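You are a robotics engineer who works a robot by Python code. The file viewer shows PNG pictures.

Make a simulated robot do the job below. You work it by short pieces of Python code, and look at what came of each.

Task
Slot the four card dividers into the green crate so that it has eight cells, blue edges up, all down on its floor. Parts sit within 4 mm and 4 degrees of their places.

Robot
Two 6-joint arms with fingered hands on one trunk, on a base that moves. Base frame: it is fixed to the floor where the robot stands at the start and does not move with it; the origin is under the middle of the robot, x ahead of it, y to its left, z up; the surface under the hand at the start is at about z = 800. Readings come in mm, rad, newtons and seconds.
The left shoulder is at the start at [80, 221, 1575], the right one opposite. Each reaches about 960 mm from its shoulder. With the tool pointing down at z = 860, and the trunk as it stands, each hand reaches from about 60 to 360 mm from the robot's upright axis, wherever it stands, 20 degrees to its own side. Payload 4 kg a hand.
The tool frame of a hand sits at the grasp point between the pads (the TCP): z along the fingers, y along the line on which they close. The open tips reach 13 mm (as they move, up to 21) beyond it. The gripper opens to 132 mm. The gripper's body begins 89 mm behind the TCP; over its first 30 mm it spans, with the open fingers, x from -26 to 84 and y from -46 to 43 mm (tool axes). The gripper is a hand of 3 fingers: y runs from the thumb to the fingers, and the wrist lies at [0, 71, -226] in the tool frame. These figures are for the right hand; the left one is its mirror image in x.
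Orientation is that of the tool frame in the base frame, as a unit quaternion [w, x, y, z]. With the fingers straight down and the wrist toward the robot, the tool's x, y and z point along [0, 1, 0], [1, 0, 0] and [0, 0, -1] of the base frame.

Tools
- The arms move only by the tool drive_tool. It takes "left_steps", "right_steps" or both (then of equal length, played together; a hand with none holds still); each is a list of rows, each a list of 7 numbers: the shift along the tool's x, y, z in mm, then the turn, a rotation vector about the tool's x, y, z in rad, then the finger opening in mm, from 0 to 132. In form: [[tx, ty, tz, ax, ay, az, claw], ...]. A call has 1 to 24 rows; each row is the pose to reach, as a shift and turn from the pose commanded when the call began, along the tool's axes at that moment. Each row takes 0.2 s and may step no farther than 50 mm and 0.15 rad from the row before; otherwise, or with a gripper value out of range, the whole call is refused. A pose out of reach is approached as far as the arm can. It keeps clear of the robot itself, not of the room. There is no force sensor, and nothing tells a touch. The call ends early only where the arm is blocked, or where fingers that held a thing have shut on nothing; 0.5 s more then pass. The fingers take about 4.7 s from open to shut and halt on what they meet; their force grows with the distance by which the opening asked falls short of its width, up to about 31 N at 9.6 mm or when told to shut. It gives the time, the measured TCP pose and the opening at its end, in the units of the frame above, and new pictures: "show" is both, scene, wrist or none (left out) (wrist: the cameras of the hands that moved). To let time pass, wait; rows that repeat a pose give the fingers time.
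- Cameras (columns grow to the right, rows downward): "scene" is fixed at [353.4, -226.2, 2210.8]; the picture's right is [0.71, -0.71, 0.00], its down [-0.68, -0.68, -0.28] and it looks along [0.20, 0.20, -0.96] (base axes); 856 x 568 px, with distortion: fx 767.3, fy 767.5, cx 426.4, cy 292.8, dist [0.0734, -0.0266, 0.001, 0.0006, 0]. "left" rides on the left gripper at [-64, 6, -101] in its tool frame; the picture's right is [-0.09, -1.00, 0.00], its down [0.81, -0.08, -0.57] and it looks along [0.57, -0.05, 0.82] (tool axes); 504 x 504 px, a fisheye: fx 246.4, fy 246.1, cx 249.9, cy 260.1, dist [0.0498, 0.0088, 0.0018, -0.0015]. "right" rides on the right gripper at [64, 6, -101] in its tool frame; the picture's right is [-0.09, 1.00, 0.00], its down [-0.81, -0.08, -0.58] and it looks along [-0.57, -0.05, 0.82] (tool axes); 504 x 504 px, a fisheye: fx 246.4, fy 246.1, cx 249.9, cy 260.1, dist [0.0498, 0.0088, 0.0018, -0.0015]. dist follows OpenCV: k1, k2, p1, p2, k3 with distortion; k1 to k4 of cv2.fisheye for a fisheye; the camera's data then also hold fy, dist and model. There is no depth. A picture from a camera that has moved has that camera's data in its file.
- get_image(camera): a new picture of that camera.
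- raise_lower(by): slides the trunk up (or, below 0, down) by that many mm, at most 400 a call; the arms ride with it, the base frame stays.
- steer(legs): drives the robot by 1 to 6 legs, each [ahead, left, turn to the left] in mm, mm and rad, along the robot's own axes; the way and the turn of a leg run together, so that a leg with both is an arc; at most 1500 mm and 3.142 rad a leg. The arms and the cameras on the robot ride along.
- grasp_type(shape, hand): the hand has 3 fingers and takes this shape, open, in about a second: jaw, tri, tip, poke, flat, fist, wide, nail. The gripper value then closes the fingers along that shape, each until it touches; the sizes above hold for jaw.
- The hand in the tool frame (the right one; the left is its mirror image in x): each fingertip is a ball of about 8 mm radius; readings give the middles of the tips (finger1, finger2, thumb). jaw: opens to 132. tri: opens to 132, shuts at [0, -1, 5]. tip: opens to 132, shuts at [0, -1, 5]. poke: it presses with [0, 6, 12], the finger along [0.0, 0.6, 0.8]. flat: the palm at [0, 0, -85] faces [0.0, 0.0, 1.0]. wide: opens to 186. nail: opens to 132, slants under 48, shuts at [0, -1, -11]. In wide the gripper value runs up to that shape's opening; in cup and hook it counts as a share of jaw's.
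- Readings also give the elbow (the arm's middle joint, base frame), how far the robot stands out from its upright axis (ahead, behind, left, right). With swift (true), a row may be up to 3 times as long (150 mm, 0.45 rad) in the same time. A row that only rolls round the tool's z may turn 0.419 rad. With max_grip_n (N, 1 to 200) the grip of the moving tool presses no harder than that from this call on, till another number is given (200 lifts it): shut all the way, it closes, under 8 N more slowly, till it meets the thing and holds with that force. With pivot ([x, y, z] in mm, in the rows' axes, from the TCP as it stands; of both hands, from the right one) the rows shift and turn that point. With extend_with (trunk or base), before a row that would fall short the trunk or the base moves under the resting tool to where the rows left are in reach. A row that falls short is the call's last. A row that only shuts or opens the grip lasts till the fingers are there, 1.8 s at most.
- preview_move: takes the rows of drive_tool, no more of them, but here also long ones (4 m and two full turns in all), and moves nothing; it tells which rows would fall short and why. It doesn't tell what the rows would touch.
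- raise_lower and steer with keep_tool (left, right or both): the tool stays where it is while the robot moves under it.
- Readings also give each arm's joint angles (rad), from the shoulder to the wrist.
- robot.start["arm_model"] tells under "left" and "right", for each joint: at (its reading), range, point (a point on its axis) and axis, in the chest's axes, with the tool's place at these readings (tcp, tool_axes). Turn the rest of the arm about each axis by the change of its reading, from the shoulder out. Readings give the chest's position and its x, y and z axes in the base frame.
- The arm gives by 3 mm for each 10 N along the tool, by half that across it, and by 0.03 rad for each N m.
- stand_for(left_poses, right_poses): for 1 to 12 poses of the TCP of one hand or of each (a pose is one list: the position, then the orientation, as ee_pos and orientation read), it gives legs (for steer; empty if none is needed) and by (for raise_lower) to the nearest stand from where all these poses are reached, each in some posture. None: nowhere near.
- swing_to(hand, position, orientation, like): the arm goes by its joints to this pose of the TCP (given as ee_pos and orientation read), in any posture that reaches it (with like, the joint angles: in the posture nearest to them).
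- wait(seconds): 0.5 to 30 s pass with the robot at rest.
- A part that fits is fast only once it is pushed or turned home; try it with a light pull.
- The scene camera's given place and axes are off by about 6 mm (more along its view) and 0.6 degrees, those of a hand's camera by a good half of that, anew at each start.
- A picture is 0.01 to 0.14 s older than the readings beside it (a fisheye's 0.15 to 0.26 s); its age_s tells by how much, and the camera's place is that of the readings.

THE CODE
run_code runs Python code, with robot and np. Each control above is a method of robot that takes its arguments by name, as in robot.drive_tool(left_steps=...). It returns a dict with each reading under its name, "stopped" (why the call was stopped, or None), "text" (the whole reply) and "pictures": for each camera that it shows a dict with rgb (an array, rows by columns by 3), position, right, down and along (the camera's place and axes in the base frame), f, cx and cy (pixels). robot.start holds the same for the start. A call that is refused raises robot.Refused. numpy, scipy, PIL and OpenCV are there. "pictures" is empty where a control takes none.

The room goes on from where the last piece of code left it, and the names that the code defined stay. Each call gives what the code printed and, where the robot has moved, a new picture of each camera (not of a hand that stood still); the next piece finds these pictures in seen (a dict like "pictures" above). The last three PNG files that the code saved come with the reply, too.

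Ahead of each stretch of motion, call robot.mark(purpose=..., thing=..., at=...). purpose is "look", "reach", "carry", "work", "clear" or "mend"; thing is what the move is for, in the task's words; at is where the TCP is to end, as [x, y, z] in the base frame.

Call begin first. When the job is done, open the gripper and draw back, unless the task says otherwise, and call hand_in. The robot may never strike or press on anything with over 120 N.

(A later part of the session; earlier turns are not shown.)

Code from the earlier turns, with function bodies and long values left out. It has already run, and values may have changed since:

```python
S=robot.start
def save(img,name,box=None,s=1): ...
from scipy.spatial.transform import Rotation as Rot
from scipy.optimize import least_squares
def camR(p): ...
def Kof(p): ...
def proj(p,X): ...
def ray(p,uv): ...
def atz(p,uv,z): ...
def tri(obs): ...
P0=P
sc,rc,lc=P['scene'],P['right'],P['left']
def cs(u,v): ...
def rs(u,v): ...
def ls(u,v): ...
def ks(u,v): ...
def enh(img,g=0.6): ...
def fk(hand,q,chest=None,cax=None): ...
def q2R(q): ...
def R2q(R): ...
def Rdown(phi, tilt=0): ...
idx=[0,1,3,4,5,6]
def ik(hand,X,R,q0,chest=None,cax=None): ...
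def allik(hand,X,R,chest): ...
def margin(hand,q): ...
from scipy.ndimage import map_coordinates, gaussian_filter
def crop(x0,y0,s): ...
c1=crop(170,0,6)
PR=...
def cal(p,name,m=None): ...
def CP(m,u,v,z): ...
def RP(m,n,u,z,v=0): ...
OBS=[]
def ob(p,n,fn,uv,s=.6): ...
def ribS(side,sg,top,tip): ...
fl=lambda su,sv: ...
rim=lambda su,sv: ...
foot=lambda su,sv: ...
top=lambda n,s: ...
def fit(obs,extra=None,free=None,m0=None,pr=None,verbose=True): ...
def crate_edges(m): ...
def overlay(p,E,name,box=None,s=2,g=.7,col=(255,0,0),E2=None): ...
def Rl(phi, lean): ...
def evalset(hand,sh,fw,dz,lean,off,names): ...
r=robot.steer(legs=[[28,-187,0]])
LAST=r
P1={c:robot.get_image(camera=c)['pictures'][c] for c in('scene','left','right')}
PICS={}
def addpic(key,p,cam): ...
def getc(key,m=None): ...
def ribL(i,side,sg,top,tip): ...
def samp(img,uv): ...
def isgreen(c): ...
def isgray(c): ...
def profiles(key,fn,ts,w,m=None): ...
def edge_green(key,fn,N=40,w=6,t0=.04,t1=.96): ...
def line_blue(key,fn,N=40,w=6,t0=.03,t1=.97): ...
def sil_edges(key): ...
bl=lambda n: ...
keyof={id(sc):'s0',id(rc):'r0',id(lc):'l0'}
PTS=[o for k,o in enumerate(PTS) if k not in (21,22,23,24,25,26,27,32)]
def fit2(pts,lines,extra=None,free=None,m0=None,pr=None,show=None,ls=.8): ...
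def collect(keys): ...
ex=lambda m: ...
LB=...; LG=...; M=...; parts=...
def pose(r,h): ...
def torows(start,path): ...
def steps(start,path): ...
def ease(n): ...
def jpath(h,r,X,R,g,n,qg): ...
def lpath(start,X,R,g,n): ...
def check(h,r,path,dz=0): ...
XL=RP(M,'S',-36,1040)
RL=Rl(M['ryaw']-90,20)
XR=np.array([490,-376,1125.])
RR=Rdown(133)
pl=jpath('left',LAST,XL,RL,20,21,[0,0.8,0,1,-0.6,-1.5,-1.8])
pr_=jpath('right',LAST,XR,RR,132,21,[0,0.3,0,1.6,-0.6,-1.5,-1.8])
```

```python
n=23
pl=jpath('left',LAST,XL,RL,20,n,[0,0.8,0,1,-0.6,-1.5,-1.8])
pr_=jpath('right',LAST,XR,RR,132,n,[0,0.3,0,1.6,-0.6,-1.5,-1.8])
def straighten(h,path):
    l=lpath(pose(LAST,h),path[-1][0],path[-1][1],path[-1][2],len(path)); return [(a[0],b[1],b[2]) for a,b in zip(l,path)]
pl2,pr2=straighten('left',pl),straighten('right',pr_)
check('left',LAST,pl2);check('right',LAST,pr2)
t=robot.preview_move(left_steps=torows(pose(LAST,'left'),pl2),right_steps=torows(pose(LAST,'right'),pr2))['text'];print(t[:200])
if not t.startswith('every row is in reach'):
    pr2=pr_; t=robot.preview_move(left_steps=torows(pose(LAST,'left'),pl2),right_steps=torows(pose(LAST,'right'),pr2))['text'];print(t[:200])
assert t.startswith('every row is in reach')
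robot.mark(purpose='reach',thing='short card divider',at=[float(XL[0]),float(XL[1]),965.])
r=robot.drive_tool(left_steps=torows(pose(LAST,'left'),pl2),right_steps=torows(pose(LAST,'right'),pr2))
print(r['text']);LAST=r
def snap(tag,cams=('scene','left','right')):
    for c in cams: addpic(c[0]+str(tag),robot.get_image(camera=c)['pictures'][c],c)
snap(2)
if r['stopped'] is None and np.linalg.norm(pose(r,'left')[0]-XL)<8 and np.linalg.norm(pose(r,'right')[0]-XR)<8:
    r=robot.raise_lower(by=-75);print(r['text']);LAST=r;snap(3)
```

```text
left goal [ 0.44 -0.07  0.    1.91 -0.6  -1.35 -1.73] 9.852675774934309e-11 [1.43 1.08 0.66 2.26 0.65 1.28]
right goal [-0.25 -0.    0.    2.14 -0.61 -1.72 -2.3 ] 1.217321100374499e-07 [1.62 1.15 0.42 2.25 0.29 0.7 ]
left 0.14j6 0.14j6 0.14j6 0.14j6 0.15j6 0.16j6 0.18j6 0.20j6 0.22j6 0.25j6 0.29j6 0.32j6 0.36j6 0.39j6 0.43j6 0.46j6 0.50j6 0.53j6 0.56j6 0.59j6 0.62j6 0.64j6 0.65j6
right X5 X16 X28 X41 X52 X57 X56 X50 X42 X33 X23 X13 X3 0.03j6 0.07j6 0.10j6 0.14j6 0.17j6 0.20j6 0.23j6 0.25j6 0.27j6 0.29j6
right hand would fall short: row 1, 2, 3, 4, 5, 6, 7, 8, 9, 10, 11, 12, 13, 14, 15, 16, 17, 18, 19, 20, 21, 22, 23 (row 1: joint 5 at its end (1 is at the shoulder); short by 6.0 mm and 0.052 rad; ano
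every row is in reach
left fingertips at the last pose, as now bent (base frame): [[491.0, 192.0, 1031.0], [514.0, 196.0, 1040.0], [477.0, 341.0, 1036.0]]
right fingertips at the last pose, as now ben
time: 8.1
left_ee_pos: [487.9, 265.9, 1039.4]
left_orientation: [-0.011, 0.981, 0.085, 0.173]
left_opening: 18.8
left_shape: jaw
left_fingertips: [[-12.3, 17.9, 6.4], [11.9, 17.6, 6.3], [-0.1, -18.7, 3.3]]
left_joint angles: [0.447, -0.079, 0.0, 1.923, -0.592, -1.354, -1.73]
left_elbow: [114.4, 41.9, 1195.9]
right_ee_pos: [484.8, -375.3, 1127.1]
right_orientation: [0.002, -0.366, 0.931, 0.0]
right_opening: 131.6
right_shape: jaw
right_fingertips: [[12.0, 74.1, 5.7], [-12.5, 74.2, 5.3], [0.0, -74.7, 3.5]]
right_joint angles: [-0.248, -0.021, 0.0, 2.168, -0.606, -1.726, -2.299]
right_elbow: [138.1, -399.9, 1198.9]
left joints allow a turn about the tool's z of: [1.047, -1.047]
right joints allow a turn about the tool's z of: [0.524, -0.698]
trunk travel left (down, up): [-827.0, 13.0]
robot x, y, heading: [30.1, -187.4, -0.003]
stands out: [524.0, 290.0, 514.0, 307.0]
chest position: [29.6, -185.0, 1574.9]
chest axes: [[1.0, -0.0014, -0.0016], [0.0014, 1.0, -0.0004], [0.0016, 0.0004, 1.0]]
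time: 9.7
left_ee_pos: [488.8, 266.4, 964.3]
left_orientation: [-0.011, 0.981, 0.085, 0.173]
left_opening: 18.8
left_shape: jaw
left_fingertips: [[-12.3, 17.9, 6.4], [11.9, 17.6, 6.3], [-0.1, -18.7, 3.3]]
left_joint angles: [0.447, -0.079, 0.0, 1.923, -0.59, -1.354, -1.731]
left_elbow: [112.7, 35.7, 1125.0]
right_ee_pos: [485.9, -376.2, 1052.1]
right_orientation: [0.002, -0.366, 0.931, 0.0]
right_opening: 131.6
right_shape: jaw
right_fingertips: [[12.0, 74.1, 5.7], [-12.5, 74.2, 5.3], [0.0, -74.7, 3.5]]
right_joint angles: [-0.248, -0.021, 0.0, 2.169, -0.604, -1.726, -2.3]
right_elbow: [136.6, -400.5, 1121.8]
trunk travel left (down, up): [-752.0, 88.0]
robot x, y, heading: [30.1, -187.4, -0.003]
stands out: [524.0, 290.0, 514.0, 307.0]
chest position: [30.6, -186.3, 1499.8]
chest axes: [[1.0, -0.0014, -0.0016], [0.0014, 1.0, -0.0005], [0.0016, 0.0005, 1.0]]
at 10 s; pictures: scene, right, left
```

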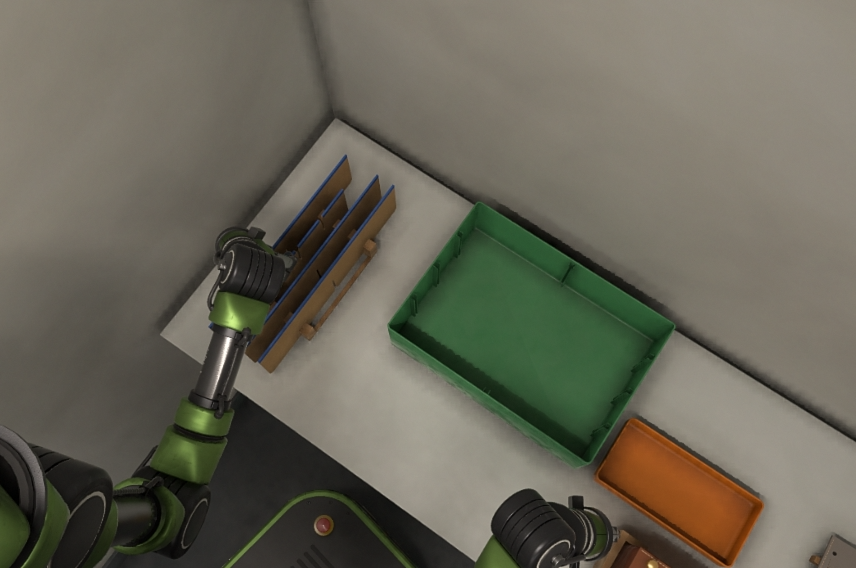

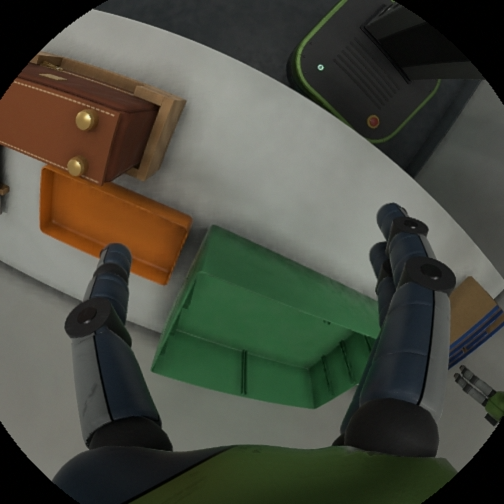

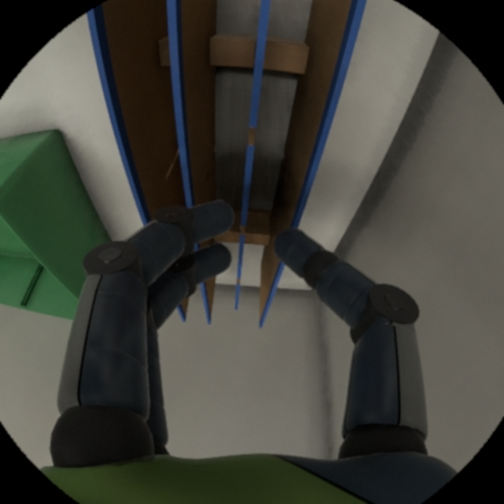

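```python
for c in('left','right','scene'):
    for k,s in (('f',.002),('k',.002),('px',.4),('py',.4)): PR[c+'_'+k]=(0,s);M[c+'_'+k]=0.
def getc(key,m=None):
    m=m or M;p,cam=PICS[key];q=cal(p,cam,m)
    q['f']=p['f']*(1+m[cam+'_f']);q['fy']=p['fy']*(1+m[cam+'_f']);q['cx']=p['cx']+m[cam+'_px'];q['cy']=p['cy']+m[cam+'_py'];d=p['dist'].copy();d[0]+=m[cam+'_k'];q['dist']=d
    return cal(q,key,m) if cam!='scene' else q
for it in range(2):
    LG=collect([k for k in PICS if k not in('s0','s1','s2')]); LB=[l for l in [line_blue(k,bl(n),w=5 if k[0]=='s' else (7 if k in('l0','l1') else 12)) for k in('s0','s1','l0','l1','l2','l3') for n in 'ABSC'] if l]
    M,parts=fit2(PTS,LG+LB,ex)
print({k:round(M[k],4) for k in M if k.endswith('_f') or k.endswith('_k')})
for l,p in zip(LG+LB,parts[len(PTS):]): print(l[0],len(p),round(p.mean()*.8,2),round(p.std()*.8,2),end=' | ')
E=crate_edges(M)+[bl(n)(M) for n in 'ABSC']
overlay(getc('l3'),E,'o1.png',(0,0,440,400),2.6,g=.6)
overlay(getc('l2'),E,'o2.png',(0,0,440,400),2.6,g=.6)
overlay(getc('r3'),E,'o3.png',(140,210,504,440),3.2)
def totool(key,r,h,uv,axis,val):
    q=getc(key);X,R=pose(r,h);c=R.T@(q['position']-X);v=ray(q,uv)@R;t=(val-c[axis])/v[:,axis];return c+t[:,None]*v
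print();print('finger',totool('l3',LAST,'left',[(219,215)],0,-12),totool('l3',LAST,'left',[(173,213),(110,255)],0,-22))
print('thumb',totool('l3',LAST,'left',[(290,245),(320,268)],0,0),totool('l3',LAST,'left',[(395,302)],0,-12))
```

```text
cx=717.19±0.94 cy=-131.43±1.42 cyaw=9.59±0.14 a=140.70±0.63 b=201.69±0.80 t=4.46±0.37 zr=923.28±2.67 zf=805.58±3.00 zt=802.16±3.15 zg=921.27±2.74 rd=7.32±0.43 gt=4.79±0.18 gb=3.91±0.43 ryaw=9.98±0.13 ztop=920.51±2.98 Ll=201.40±0.88 Ls=141.41±0.94 Ax=540.52±1.52 Ay=196.33±1.20 Bx=534.21±1.55 By=231.85±1.23 Sx=527.73±1.64 Sy=267.53±1.29 Cx=521.50±1.65 Cy=303.00±1.36 scene_tx=6.41±6.34 scene_rx=0.41±0.17 scene_ty=-0.04±4.10 scene_ry=0.15±0.25 scene_tz=-18.20±5.39 scene_rz=0.54±0.13 left_tx=-2.47±1.10 left_rx=-0.28±0.14 left_ty=-0.91±1.44 left_ry=-0.09±0.14 left_tz=2.87±3.12 left_rz=0.07±0.12 right_tx=1.00±1.17 right_rx=0.17±0.14 right_ty=3.29±2.20 right_ry=0.04±0.13 right_tz=1.27±2.09 right_rz=-0.06±0.13 pit=72.08±0.42 left_f=0.00±0.00 left_k=0.00±0.00 left_px=0.24±0.47 left_py=-0.18±0.43 right_f=0.00±0.00 right_k=-0.00±0.00 right_px=-0.05±0.38 right_py=-0.01±0.39 scene_f=-0.00±0.00 scene_k=-0.00±0.00 scene_px=-0.02±0.40 scene_py=0.04±0.40
cx=717.19±0.95 cy=-131.67±1.40 cyaw=9.58±0.14 a=140.63±0.62 b=201.62±0.78 t=4.44±0.37 zr=923.39±2.65 zf=805.79±2.97 zt=802.40±3.13 zg=921.36±2.72 rd=7.32±0.43 gt=4.79±0.18 gb=3.91±0.43 ryaw=9.99±0.13 ztop=920.51±2.88 Ll=201.36±0.86 Ls=141.39±0.93 Ax=540.90±1.51 Ay=196.07±1.15 Bx=534.62±1.53 By=231.58±1.17 Sx=528.08±1.62 Sy=267.26±1.23 Cx=521.87±1.63 Cy=302.69±1.30 scene_tx=7.03±6.55 scene_rx=0.43±0.17 scene_ty=0.24±4.12 scene_ry=0.14±0.26 scene_tz=-17.82±5.30 scene_rz=0.54±0.13 left_tx=-2.87±1.07 left_rx=-0.28±0.13 left_ty=-1.07±1.45 left_ry=-0.09±0.14 left_tz=2.63±3.01 left_rz=0.06±0.12 right_tx=1.15±1.18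 right_rx=0.16±0.14 right_ty=3.29±2.18 right_ry=0.01±0.14 right_tz=1.32±2.10 right_rz=-0.05±0.13 pit=72.04±0.41 left_f=-0.00±0.00 left_k=0.00±0.00 left_px=0.21±0.44 left_py=-0.17±0.43 right_f=0.00±0.00 right_k=-0.00±0.00 right_px=-0.06±0.39 right_py=-0.01±0.39 scene_f=-0.00±0.00 scene_k=-0.00±0.00 scene_px=-0.02±0.40 scene_py=0.03±0.40
{'left_f': -0.0, 'left_k': 0.001, 'right_f': 0.003, 'right_k': -0.0011, 'scene_f': -0.0007, 'scene_k': -0.0001}
r0 21 0.64 1.18 | r0 36 0.05 0.12 | r0 36 0.15 0.28 | r0 16 -0.27 0.28 | l1 11 -0.08 1.68 | l1 32 -0.04 0.43 | r1 19 -0.09 0.79 | r1 28 -0.04 0.44 | r1 15 -0.04 0.5 | l2 24 0.12 0.66 | r2 40 0.02 0.12 | r2 22 0.06 0.23 | s3 40 -0.01 0.39 | s3 27 -0.02 0.42 | l3 19 0.07 0.7 | r3 40 -0.02 0.09 | r3 18 -0.07 0.1 | s0 40 0.01 0.06 | s0 35 0.06 0.08 | s0 32 0.01 0.08 | s0 36 -0.02 0.04 | s1 22 -0.02 0.06 | s1 30 0.05 0.1 | s1 33 0.01 0.07 | s1 40 -0.01 0.04 | l0 17 0.04 0.12 | l0 19 0.07 0.24 | l0 11 -0.0 0.1 | l0 15 -0.24 0.09 | l1 19 -0.27 0.09 | l1 20 0.08 0.11 | l1 19 0.08 0.1 | l1 20 0.09 0.09 | l2 18 0.1 0.05 | l2 17 -0.13 0.13 | l2 32 -0.06 0.06 | l2 34 0.09 0.11 | l3 17 0.04 0.14 | l3 23 -0.0 0.21 | l3 32 0.01 0.09 | l3 29 -0.03 0.14 | 
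finger [[-12.    18.14   9.45]] [[-22.    34.42 -12.19]
 [-22.    46.47 -42.95]]
thumb [[  0.   -18.35   6.34]
 [  0.   -30.05 -11.62]] [[-12.   -47.47 -45.09]]
at 10 s; pictures: o1.png, o2.png, o3.png
```

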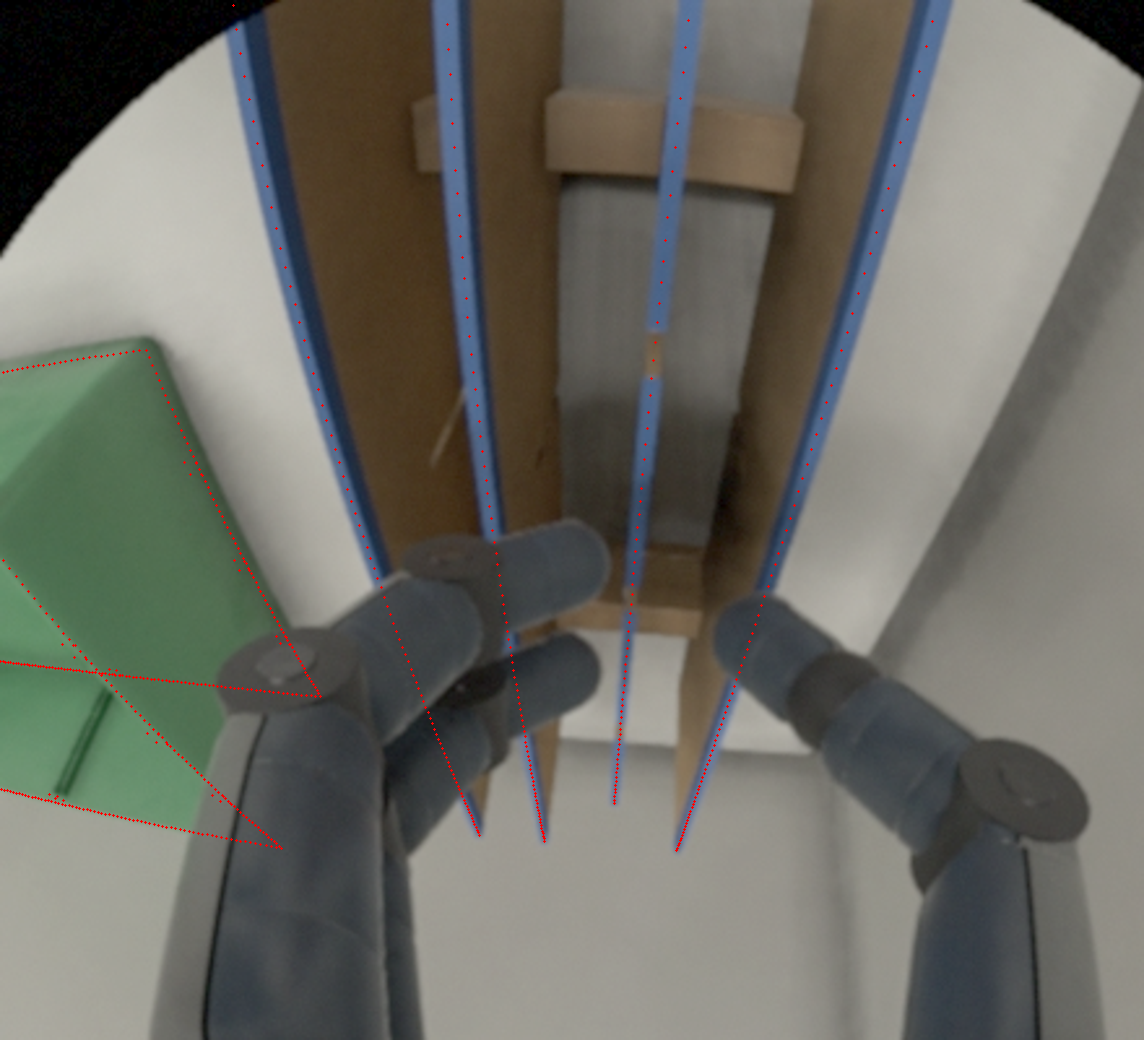

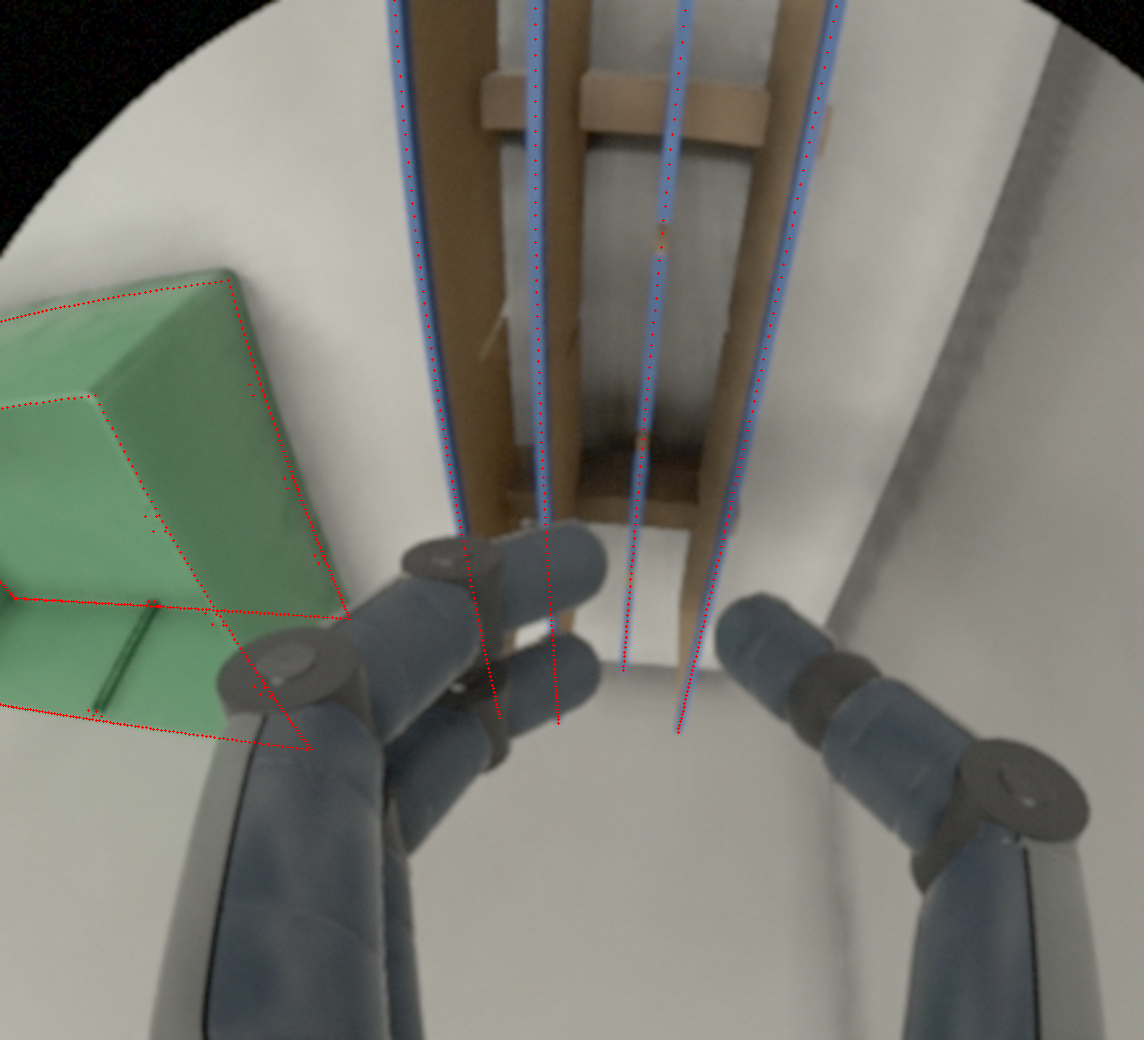

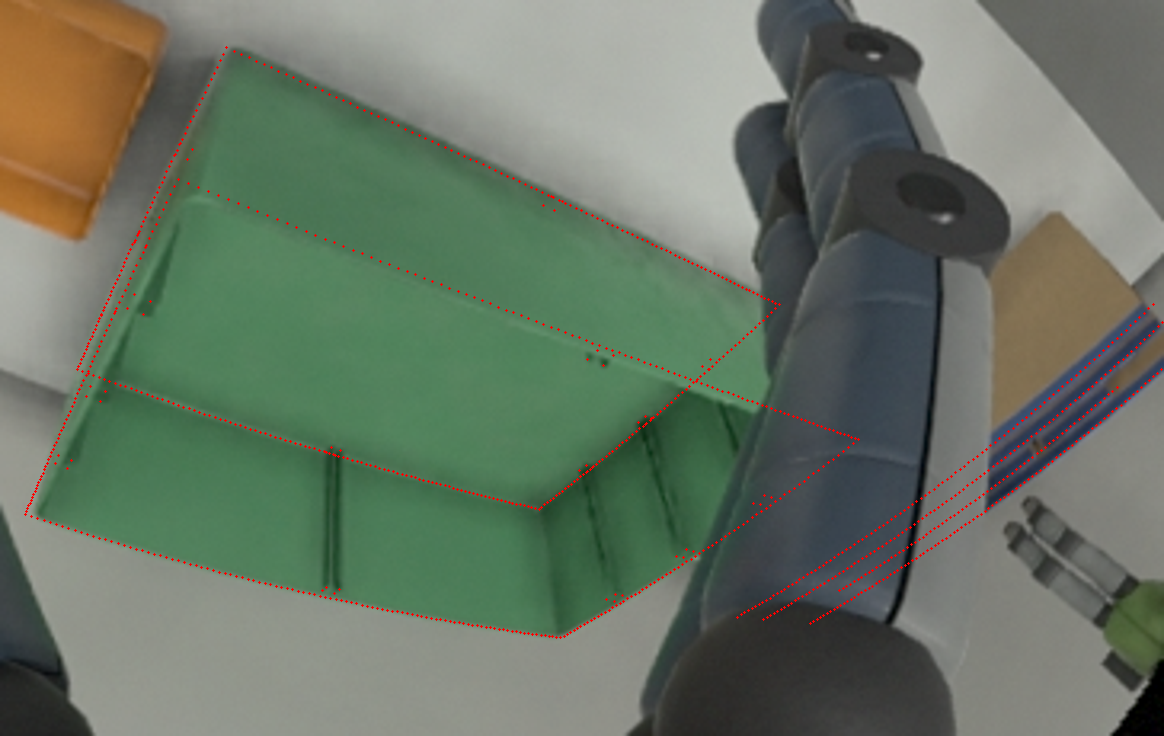

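```python
X3,R3=pose(LAST,'left');READ3=LAST
def toolcam(m,cam='left',key='l3',rd=None):
    p,_=PICS[key];X,R=pose(rd or READ3,cam);mm=dict(m)
    for k in 'xyz': mm[key+'_t'+k]=0;mm[key+'_r'+k]=0
    q=getc(key,mm);q['position']=R.T@(q['position']-X)
    for k in('right','down','along'): q[k]=R.T@q[k]
    return q
save(enh(PICS['l3'][0]['rgb'],.5),'o1.png',(140,180,350,320),5)
save(enh(PICS['l0'][0]['rgb'],.6),'o2.png',(60,180,440,300),3)
print(proj(toolcam(M),LAST['left_fingertips']),proj(toolcam(M),S['left_fingertips']))
q=toolcam(M);q2=dict(q);q2['position']=q['position']-[24.2,0,0]
print('hub',tri([(q,(171.6,213.5)),(q2,(176.7,265))]),'tip',tri([(q,(217.8,216.6)),(q2,(215.8,258.5))]))
ch=np.array(LAST['chest position'])
for off in(-36,36):
  for dz in(0,25,50):
    for lean in(0,6,12):
        s=''
        for z in(915,960,1000,1040,1055):
            qq,e=ik('left',CP(M,off,0,z),Rl(-80.4,lean),[0,0.8,0,1,-0.6,-1.5,-1.],ch+[0,0,dz],LAST['chest axes']);m=margin('left',qq);s+=(f'{m.min():.2f}j{idx[m.argmin()]+1} ' if e<1 else f'X{e:.0f} ')
        print(off,dz,lean,s)
```

```text
[[220.72 216.12]
 [220.01 257.92]
 [293.09 247.18]] [[110.63 210.53]
 [119.15 251.16]
 [388.86 255.47]]
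hub (array([-23.39,  34.42, -16.95]), [0.1, 0.1]) tip (array([-12.5 ,  19.44,   5.23]), [0.3, 0.3])
-36 0 0 X8 0.22j6 0.09j6 X2 X11 
-36 0 6 0.37j6 0.20j6 0.10j6 0.01j6 X7 
-36 0 12 0.34j6 0.21j6 0.12j6 0.04j6 0.01j6 
-36 25 0 X18 0.19j4 0.17j6 0.05j6 0.02j6 
-36 25 6 X5 0.28j6 0.16j6 0.06j6 0.03j6 
-36 25 12 0.44j6 0.28j6 0.18j6 0.09j6 0.06j6 
-36 50 0 X29 X10 0.27j6 0.12j6 0.08j6 
-36 50 6 X16 0.40j6 0.23j6 0.12j6 0.08j6 
-36 50 12 X5 0.36j6 0.24j6 0.14j6 0.11j6 
36 0 0 X52 X36 X23 X12 X9 
36 0 6 X38 X21 X9 0.28j6 0.22j6 
36 0 12 X25 X8 0.36j6 0.23j6 0.19j6 
36 25 0 X62 X44 X31 X19 X15 
36 25 6 X48 X30 X16 X4 0.22j4 
36 25 12 X36 X17 X3 0.30j6 0.26j6 
36 50 0 X72 X54 X39 X26 X22 
36 50 6 X59 X40 X25 X12 X7 
36 50 12 X47 X27 X12 0.35j4 0.34j6
at 10 s; pictures: o1.png, o2.png
```

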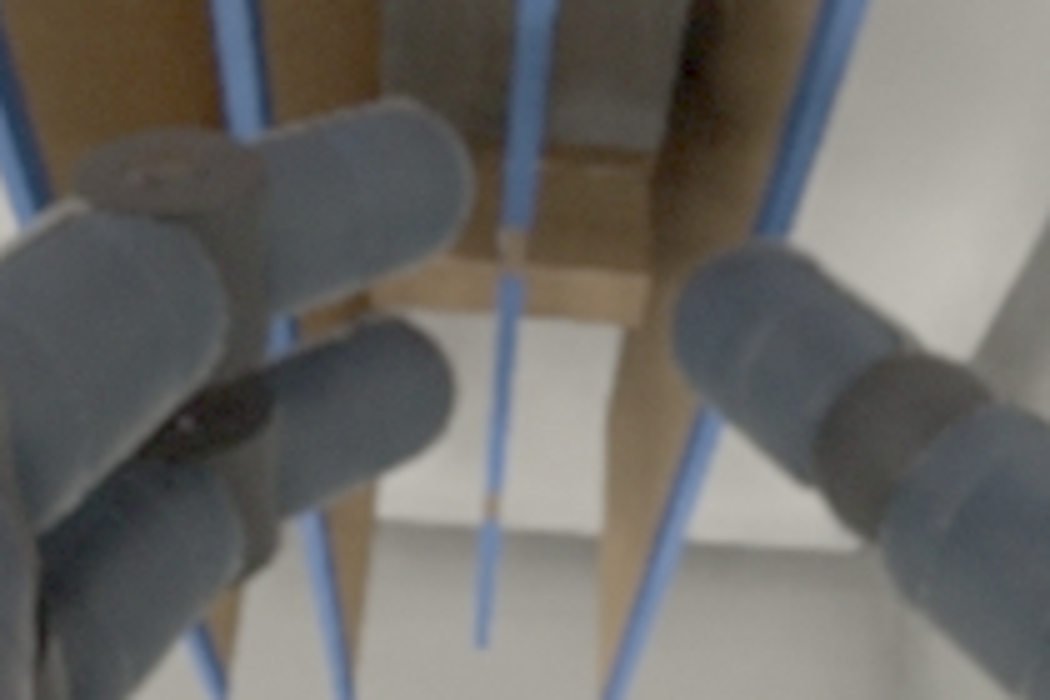

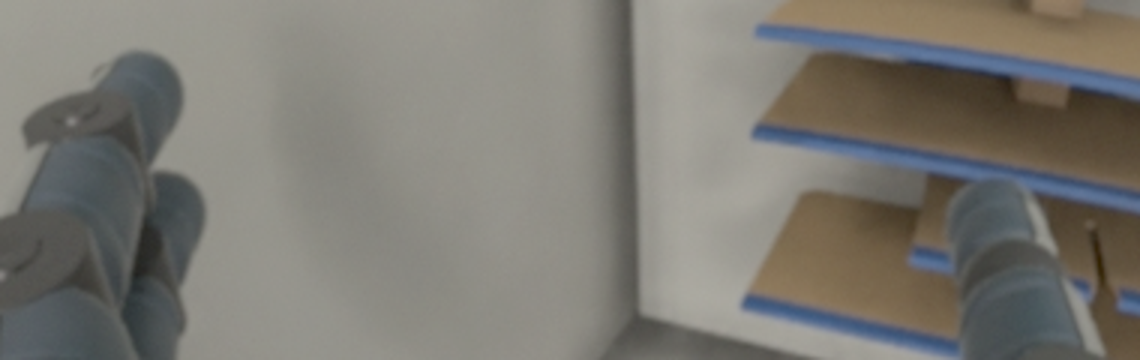

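```python
c26=crop(0,0,2.6);c5=crop(140,180,5)
sl=lambda i,d:(lambda m:RP(m,'S',i*m['pit']+d*m['fl'],m['ztop']))
PR['fl']=(6,2);M['fl']=6.
for i,d,uv in[(-1,-1,c26(658,333)),(-1,1,c26(652,378)),(0,-1,c5(515,232)),(0,1,c5(511,277)),(1,-1,c5(492,492)),(1,1,c5(490,520))]: PTS.append(('l3',sl(i,d),np.array(uv),.5))
PTS.append(('l3',top('S',1),np.array(c5(482,648)),.5))
for i,d,uv in[(-1,-1,c26(663,225)),(-1,1,c26(661,252)),(0,-1,c26(643,432)),(0,1,c26(642,450))]: PTS.append(('l2',sl(i,d),np.array(uv),.6))
PTS.append(('l2',top('S',1),np.array(c26(623,673)),.6))
TIPS=[(np.array(LAST['left_fingertips']),np.array([(217.8,216.6),(215.8,258.5),(290.6,244.0)])),(np.array(S['left_fingertips']),np.array([(106.3,211.3),(114.7,250.3),(389,253)]))]
def ex(m):
    q=toolcam(m); return np.r_[(m['zf']-m['zt']-3.5)/1.,np.concatenate([((proj(q,X)-uv)/1.3).ravel() for X,uv in TIPS])]
M,parts=fit2(PTS,LG+LB,ex)
print(ex(M)); print(np.array(parts[len(PTS)-12:len(PTS)]).T)
def truepose(key,rd,h='left',m=None):
    # tool pose implied by the fitted camera pose of that picture
    m=m or M;q=getc(key,m);t=toolcam(m,h,key,rd);R=camR(q)@camR(t).T;return q['position']-R@t['position'],R
Xt,Rt=truepose('l3',LAST);print(Xt,pose(LAST,'left')[0],np.degrees(Rot.from_matrix(Rt@RL.T).as_rotvec()))
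```

```text
cx=716.77±0.83 cy=-130.99±1.02 cyaw=9.58±0.13 a=140.77±0.54 b=201.83±0.67 t=4.43±0.36 zr=922.17±1.39 zf=804.37±1.84 zt=800.94±2.07 zg=920.07±1.56 rd=7.32±0.43 gt=4.79±0.18 gb=3.92±0.43 ryaw=9.97±0.12 ztop=918.82±1.01 Ll=201.56±0.71 Ls=141.63±0.72 Ax=540.17±0.97 Ay=197.22±0.75 Bx=533.91±0.97 By=232.75±0.78 Sx=527.38±0.74 Sy=268.48±0.84 Cx=521.17±1.06 Cy=303.95±0.91 scene_tx=5.89±5.74 scene_rx=0.40±0.17 scene_ty=-0.03±4.08 scene_ry=0.15±0.23 scene_tz=-17.90±4.54 scene_rz=0.55±0.12 left_tx=-1.54±0.43 left_rx=-0.30±0.13 left_ty=-1.07±0.47 left_ry=-0.08±0.13 left_tz=4.63±0.80 left_rz=0.11±0.11 right_tx=0.74±1.05 right_rx=0.15±0.13 right_ty=2.17±1.55 right_ry=0.05±0.13 right_tz=1.75±1.52 right_rz=-0.07±0.12 pit=72.14±0.31 left_f=0.00±0.00 left_k=0.00±0.00 left_px=0.25±0.47 left_py=-0.18±0.43 right_f=0.00±0.00 right_k=-0.00±0.00 right_px=-0.09±0.39 right_py=-0.01±0.39 scene_f=-0.00±0.00 scene_k=-0.00±0.00 scene_px=-0.02±0.40 scene_py=0.04±0.40 fl=4.77±0.20
[-0.06 -0.36 -0.96  0.91 -0.51  0.38  2.19 -0.03 -0.99  0.43  0.62 -0.23  1.69]
[[-1.59 -0.24  0.39  0.42  0.54  0.52 -0.57  0.01 -0.68  0.31 -0.33 -0.14]
 [ 0.33 -0.81 -0.03 -0.28  0.87 -0.43  0.68 -0.43  2.29 -1.25  1.35 -1.28]]
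[488.04 266.96 963.29] [488.8 266.4 964.3] [-0.38 -0.06 -0.06]
at 10 s; pictures: none, as the robot has not moved
```

```python
def brief(r,h='left'):
    print('t',r['time'],'stopped',r['stopped'],'pos',r[h+'_ee_pos'],'q',r[h+'_orientation'],'open',r[h+'_opening'],'tips',r[h+'_fingertips'],'j',r[h+'_joint angles'],'chest',r['chest position'])
def go(start,path,**kw):
    global LAST
    d,a=steps(start,path); assert d<50 and a<.15,(d,a)
    r=robot.drive_tool(left_steps=torows(start,path),**kw);LAST=r;brief(r)
    X,R=pose(r,'left');print('err',X-path[-1][0],np.degrees(Rot.from_matrix(path[-1][1].T@R).as_rotvec()))
    return r
def Rg(phi,lean,roll=0):
    # roll about the card's length; roll>0 sinks the finger side
    R0=Rdown(phi);return Rot.from_rotvec(R0[:,0]*np.radians(roll)).as_matrix()@Rl(phi,lean)
print(Rg(-80,11,-3)[:,1])
RG=Rg(M['ryaw']-90,11,-3)
XG=RP(M,'S',-27,909)-RG@np.array([0,-.4,5])
st=(Xt,Rt)
mid=lpath(st,XG+[0,0,22],RG,10,3)
path=mid+[(XG+[0,0,d],RG,10) for d in(13,5,0)]
robot.mark(purpose='reach',thing='short card divider',at=XG.tolist())
r=go(st,path);snap(4);RD={'l3':READ3,'l4':r}
overlay(getc('l4'),[bl(n)(M) for n in 'ABSC'],'o1.png',(60,60,460,420),2.8,g=.55)
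```

```text
[ 0.17 -0.98  0.05]
t 11.5 stopped None pos [500.0, 262.9, 915.8] q [0.015, 0.991, 0.09, 0.097] open 10.7 tips [[-12.8, 13.4, 6.0], [11.1, 12.6, 5.2], [-0.1, -14.2, 3.6]] j [0.426, 0.03, 0.0, 1.695, -0.593, -1.403, -1.742] chest [30.8, -186.3, 1499.8]
err [ 0.13 -0.6   1.88] [ 0.32 -0.05 -0.09]
at 12 s; pictures: scene, left, o1.png
```

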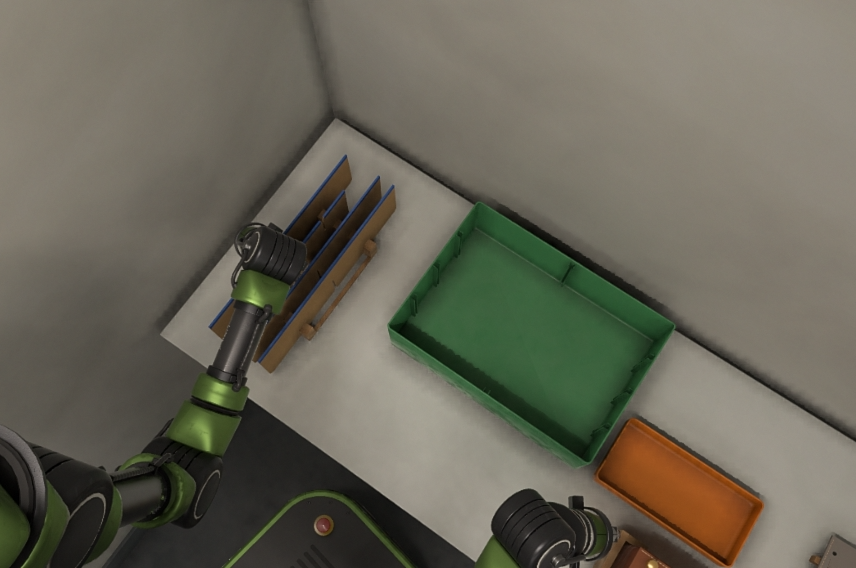

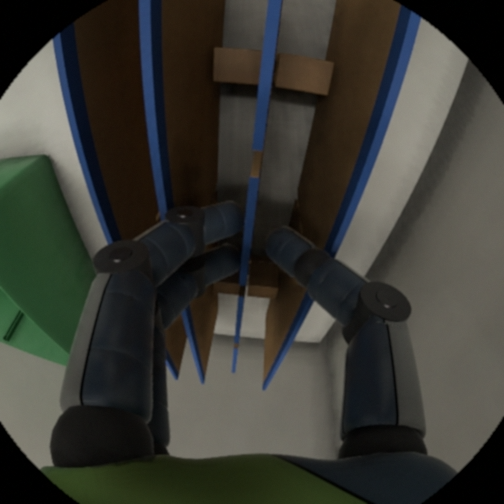

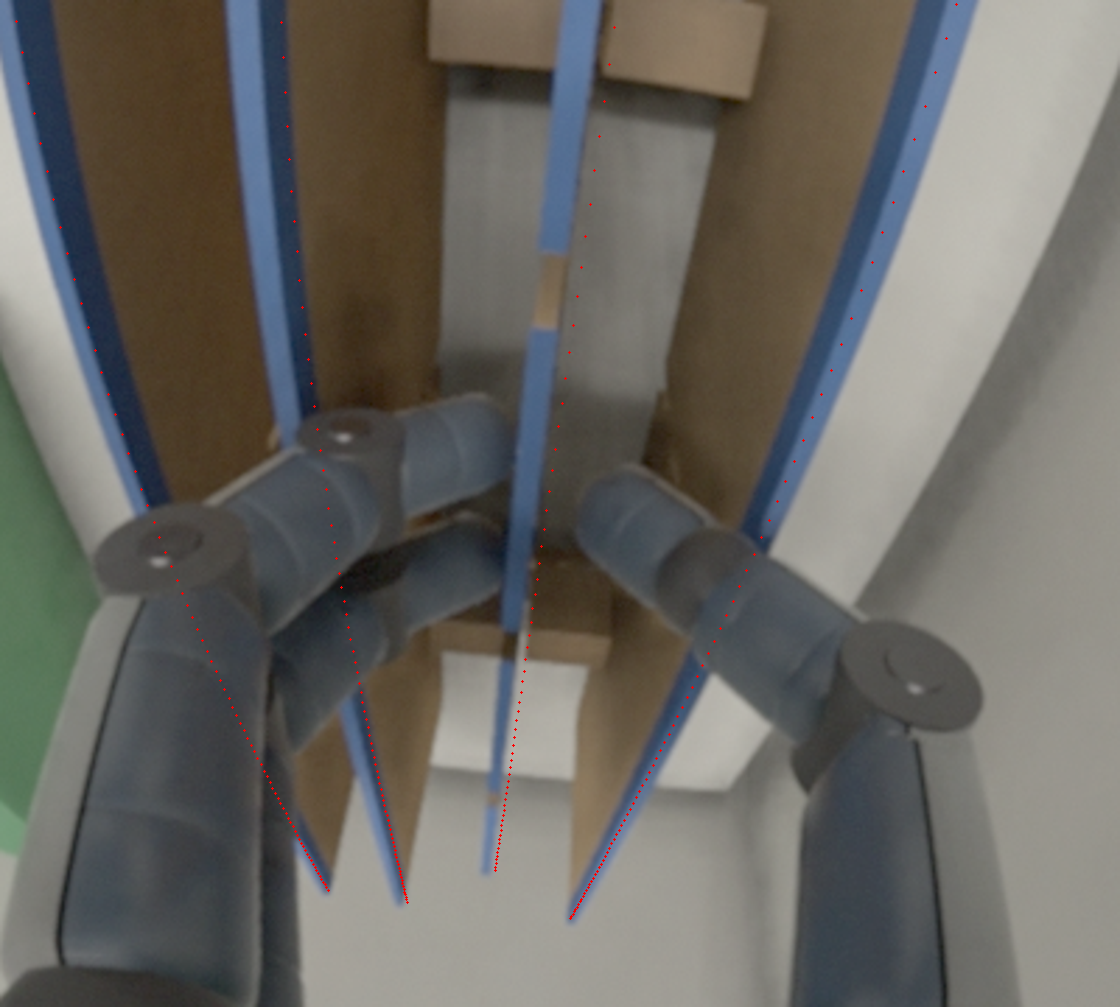

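```python
def fitpic(key,lines,pts=(),sp=1.5,sr=.3):
    free=[key+'_'+a+k for a in 'tr' for k in 'xyz'];pr={k:(0,sp if k[-2]=='t' else sr) for k in free}
    m,parts=fit2(list(pts),lines,None,free,None,pr,show='all',ls=.8)
    print([(len(p),round(float(p.mean()*.8),2),round(float(p.std()*.8),2)) for p in parts]);return m
L4=[l for l in [line_blue('l4',bl(n),w=18) for n in 'AC']+collect(['l4']) if l]
M=fitpic('l4',L4);Xt,Rt=truepose('l4',LAST);print(Xt,XG,(Xt+np.array(LAST['left_fingertips'])@Rt.T))
tipz=(Xt+np.array(LAST['left_fingertips'])@Rt.T)[:,2]
if tipz.max()<M['ztop']-5:
    r=robot.drive_tool(left_steps=[[0,0,0,0,0,0,0]]);LAST=r;brief(r);snap(5);RD['l5']=r
    overlay(getc('l5'),[bl(n)(M) for n in 'ABSC'],'o1.png',(60,60,460,420),2.8,g=.55)
```

```text
l4_tx=0.69±0.36 l4_ty=-0.70±1.18 l4_tz=0.66±1.19 l4_rx=0.01±0.10 l4_ry=-0.02±0.08 l4_rz=0.11±0.10
[(15, 0.03, 0.35), (28, -0.0, 0.18), (16, -0.01, 0.15)]
[499.83 263.46 914.79] [499.87 263.5  913.92] [[490.97 247.91 907.1 ]
 [513.75 252.99 912.37]
 [497.96 277.36 910.58]]
t 12.6 stopped None pos [500.4, 262.6, 915.9] q [0.015, 0.991, 0.09, 0.097] open 0.9 tips [[-11.9, 5.7, 5.4], [12.4, 6.5, 5.5], [0.0, -6.9, 3.0]] j [0.426, 0.031, 0.0, 1.695, -0.593, -1.405, -1.74] chest [30.8, -186.3, 1499.8]
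at 13 s; pictures: scene, left, o1.png
```

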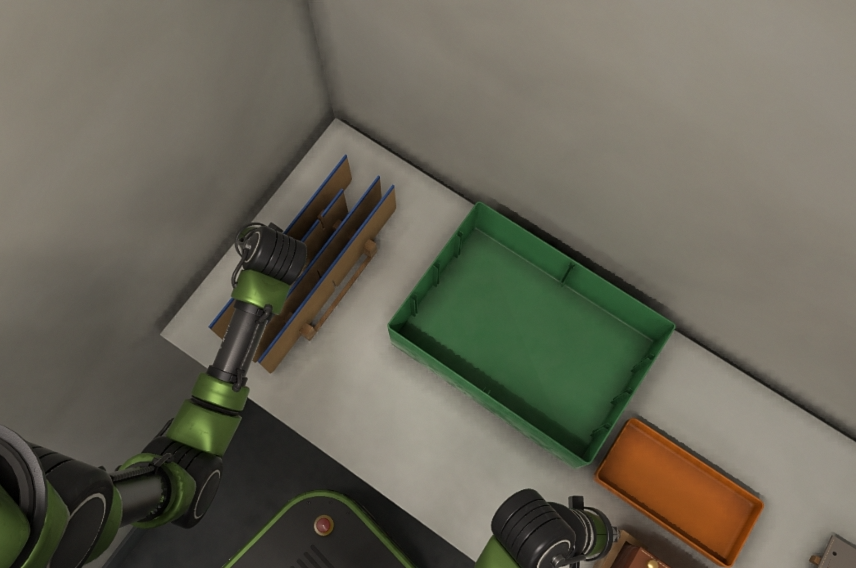

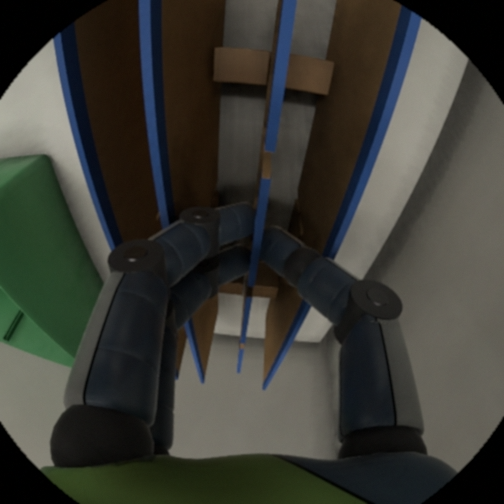

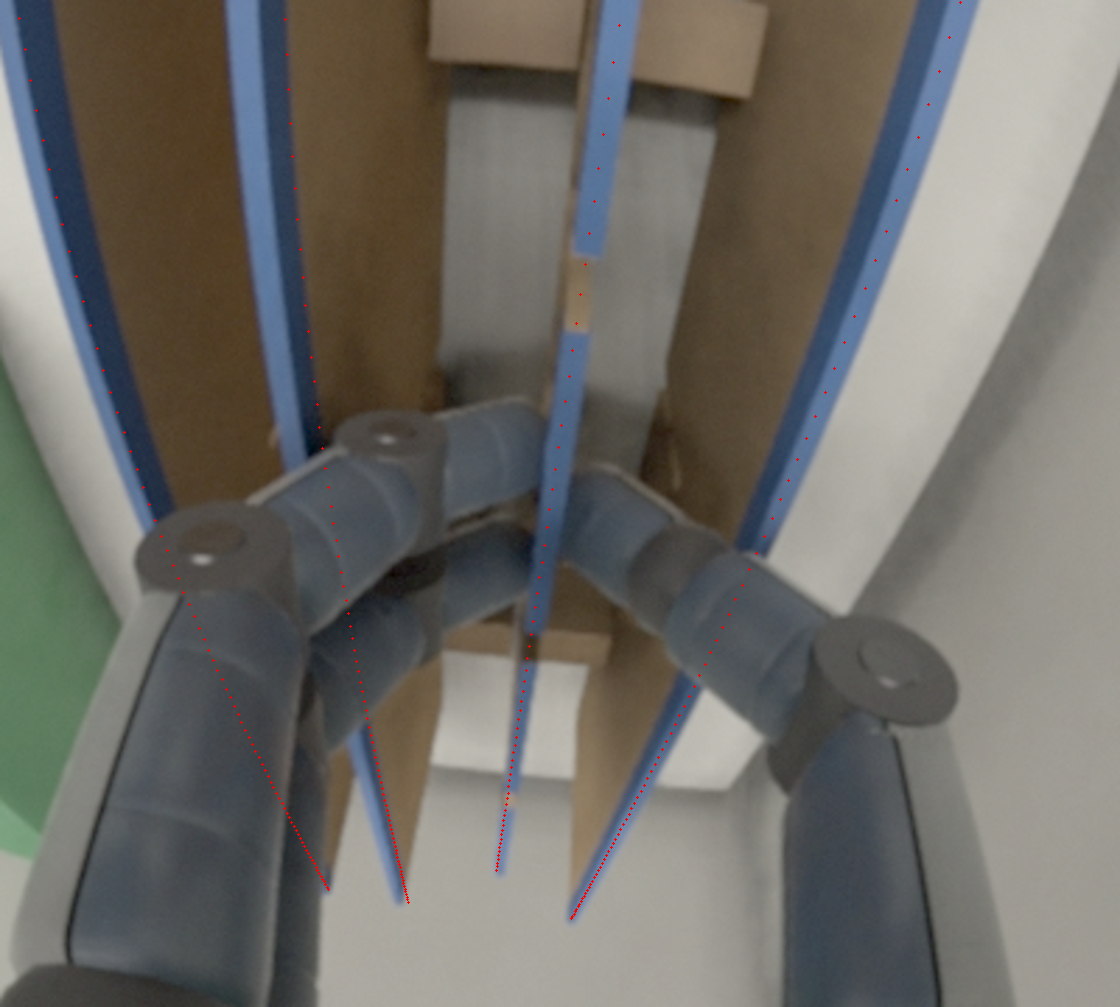

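```python
for k in 'xyz':
    M['l5_t'+k]=M['l4_t'+k];M['l5_r'+k]=M['l4_r'+k]
GR_S=(Xt.copy(),Rt.copy())
st=(Xt,Rt);XU=Xt+[0,0,138]
robot.mark(purpose='carry',thing='short card divider',at=CP(M,-27,0,918).tolist())
path=[(Xt+[0,0,d],Rt,0) for d in(8,24,50,82,112,131,138)]
r=go(st,path);snap(6);RD['l6']=r
save(enh(PICS['l6'][0]['rgb'],.6),'o1.png',(150,0,370,400),2.8)
```

```text
t 14.6 stopped None pos [499.9, 263.2, 1055.0] q [0.015, 0.991, 0.09, 0.097] open 1.0 tips [[-11.9, 5.7, 5.4], [12.4, 6.5, 5.5], [-0.2, -6.3, 1.7]] j [0.424, 0.117, 0.0, 2.007, -0.593, -1.737, -1.962] chest [30.9, -186.2, 1499.8]
err [ 0.07 -0.26  2.21] [-0.04  0.01 -0.1 ]
at 15 s; pictures: scene, left, o1.png
```

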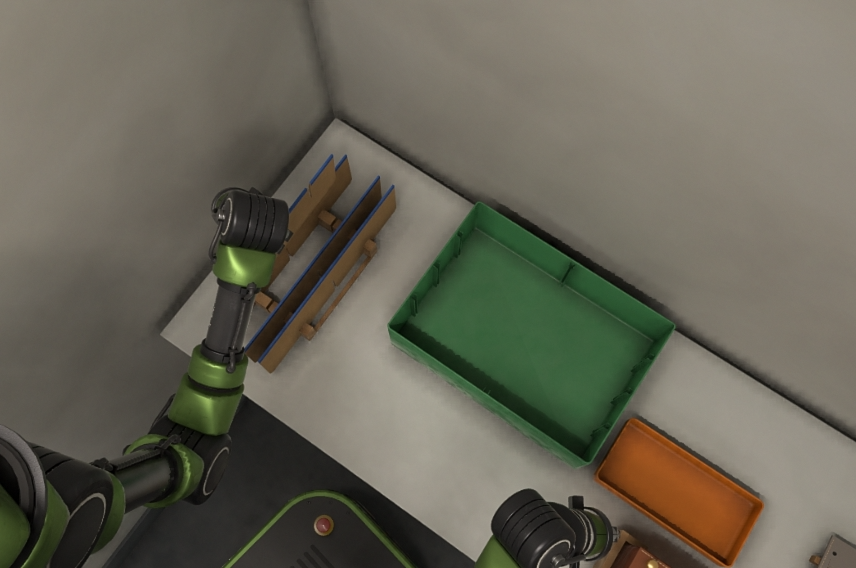

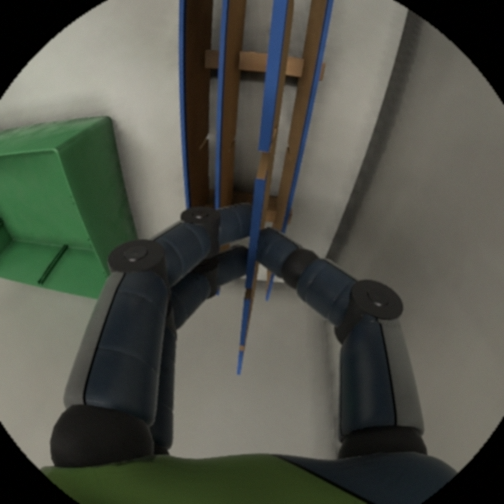

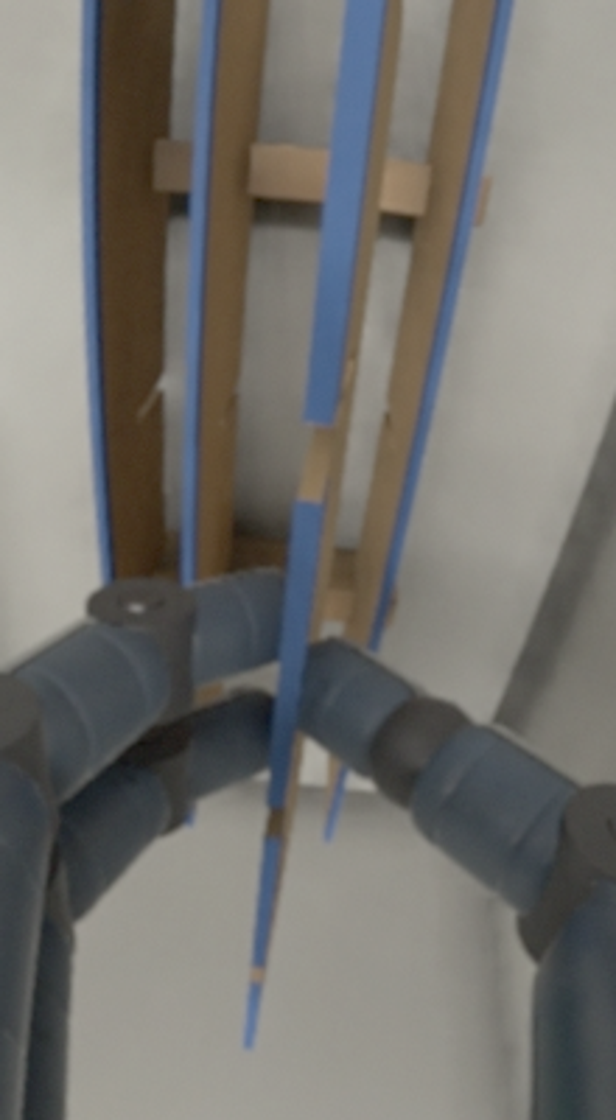

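```python
g=robot.get_image(camera='left');print({k:v for k,v in g.items() if k not in('pictures','text')})
a_=np.hstack([enh(x[0:400,215:335],.6) for x in (PICS['l5'][0]['rgb'],PICS['l6'][0]['rgb'],seen['left']['rgb'],g['pictures']['left']['rgb'])])
save(a_,'o1.png',None,2.5)
L6=[l for l in [line_blue('l6',bl(n),w=8) for n in 'AC']+collect(['l6']) if l]
M=fitpic('l6',L6,sp=1);Xt,Rt=truepose('l6',LAST);print(Xt)
save(enh(PICS['s6'][0]['rgb'],.7),'o2.png',(230,140,370,300),7)
save(enh(PICS['r6'][0]['rgb'],.7),'o3.png',(424,260,504,440),6)
```

```text
{'stopped': None, 'taken': ''}
l6_tx=0.50±0.64 l6_ty=-0.47±0.87 l6_tz=0.65±0.89 l6_rx=-0.03±0.15 l6_ry=-0.06±0.12 l6_rz=0.01±0.12
[(20, -0.05, 0.06), (23, 0.04, 0.05), (28, 0.1, 0.63)]
[ 500.    263.58 1054.24]
at 15 s; pictures: o1.png, o2.png, o3.png
```

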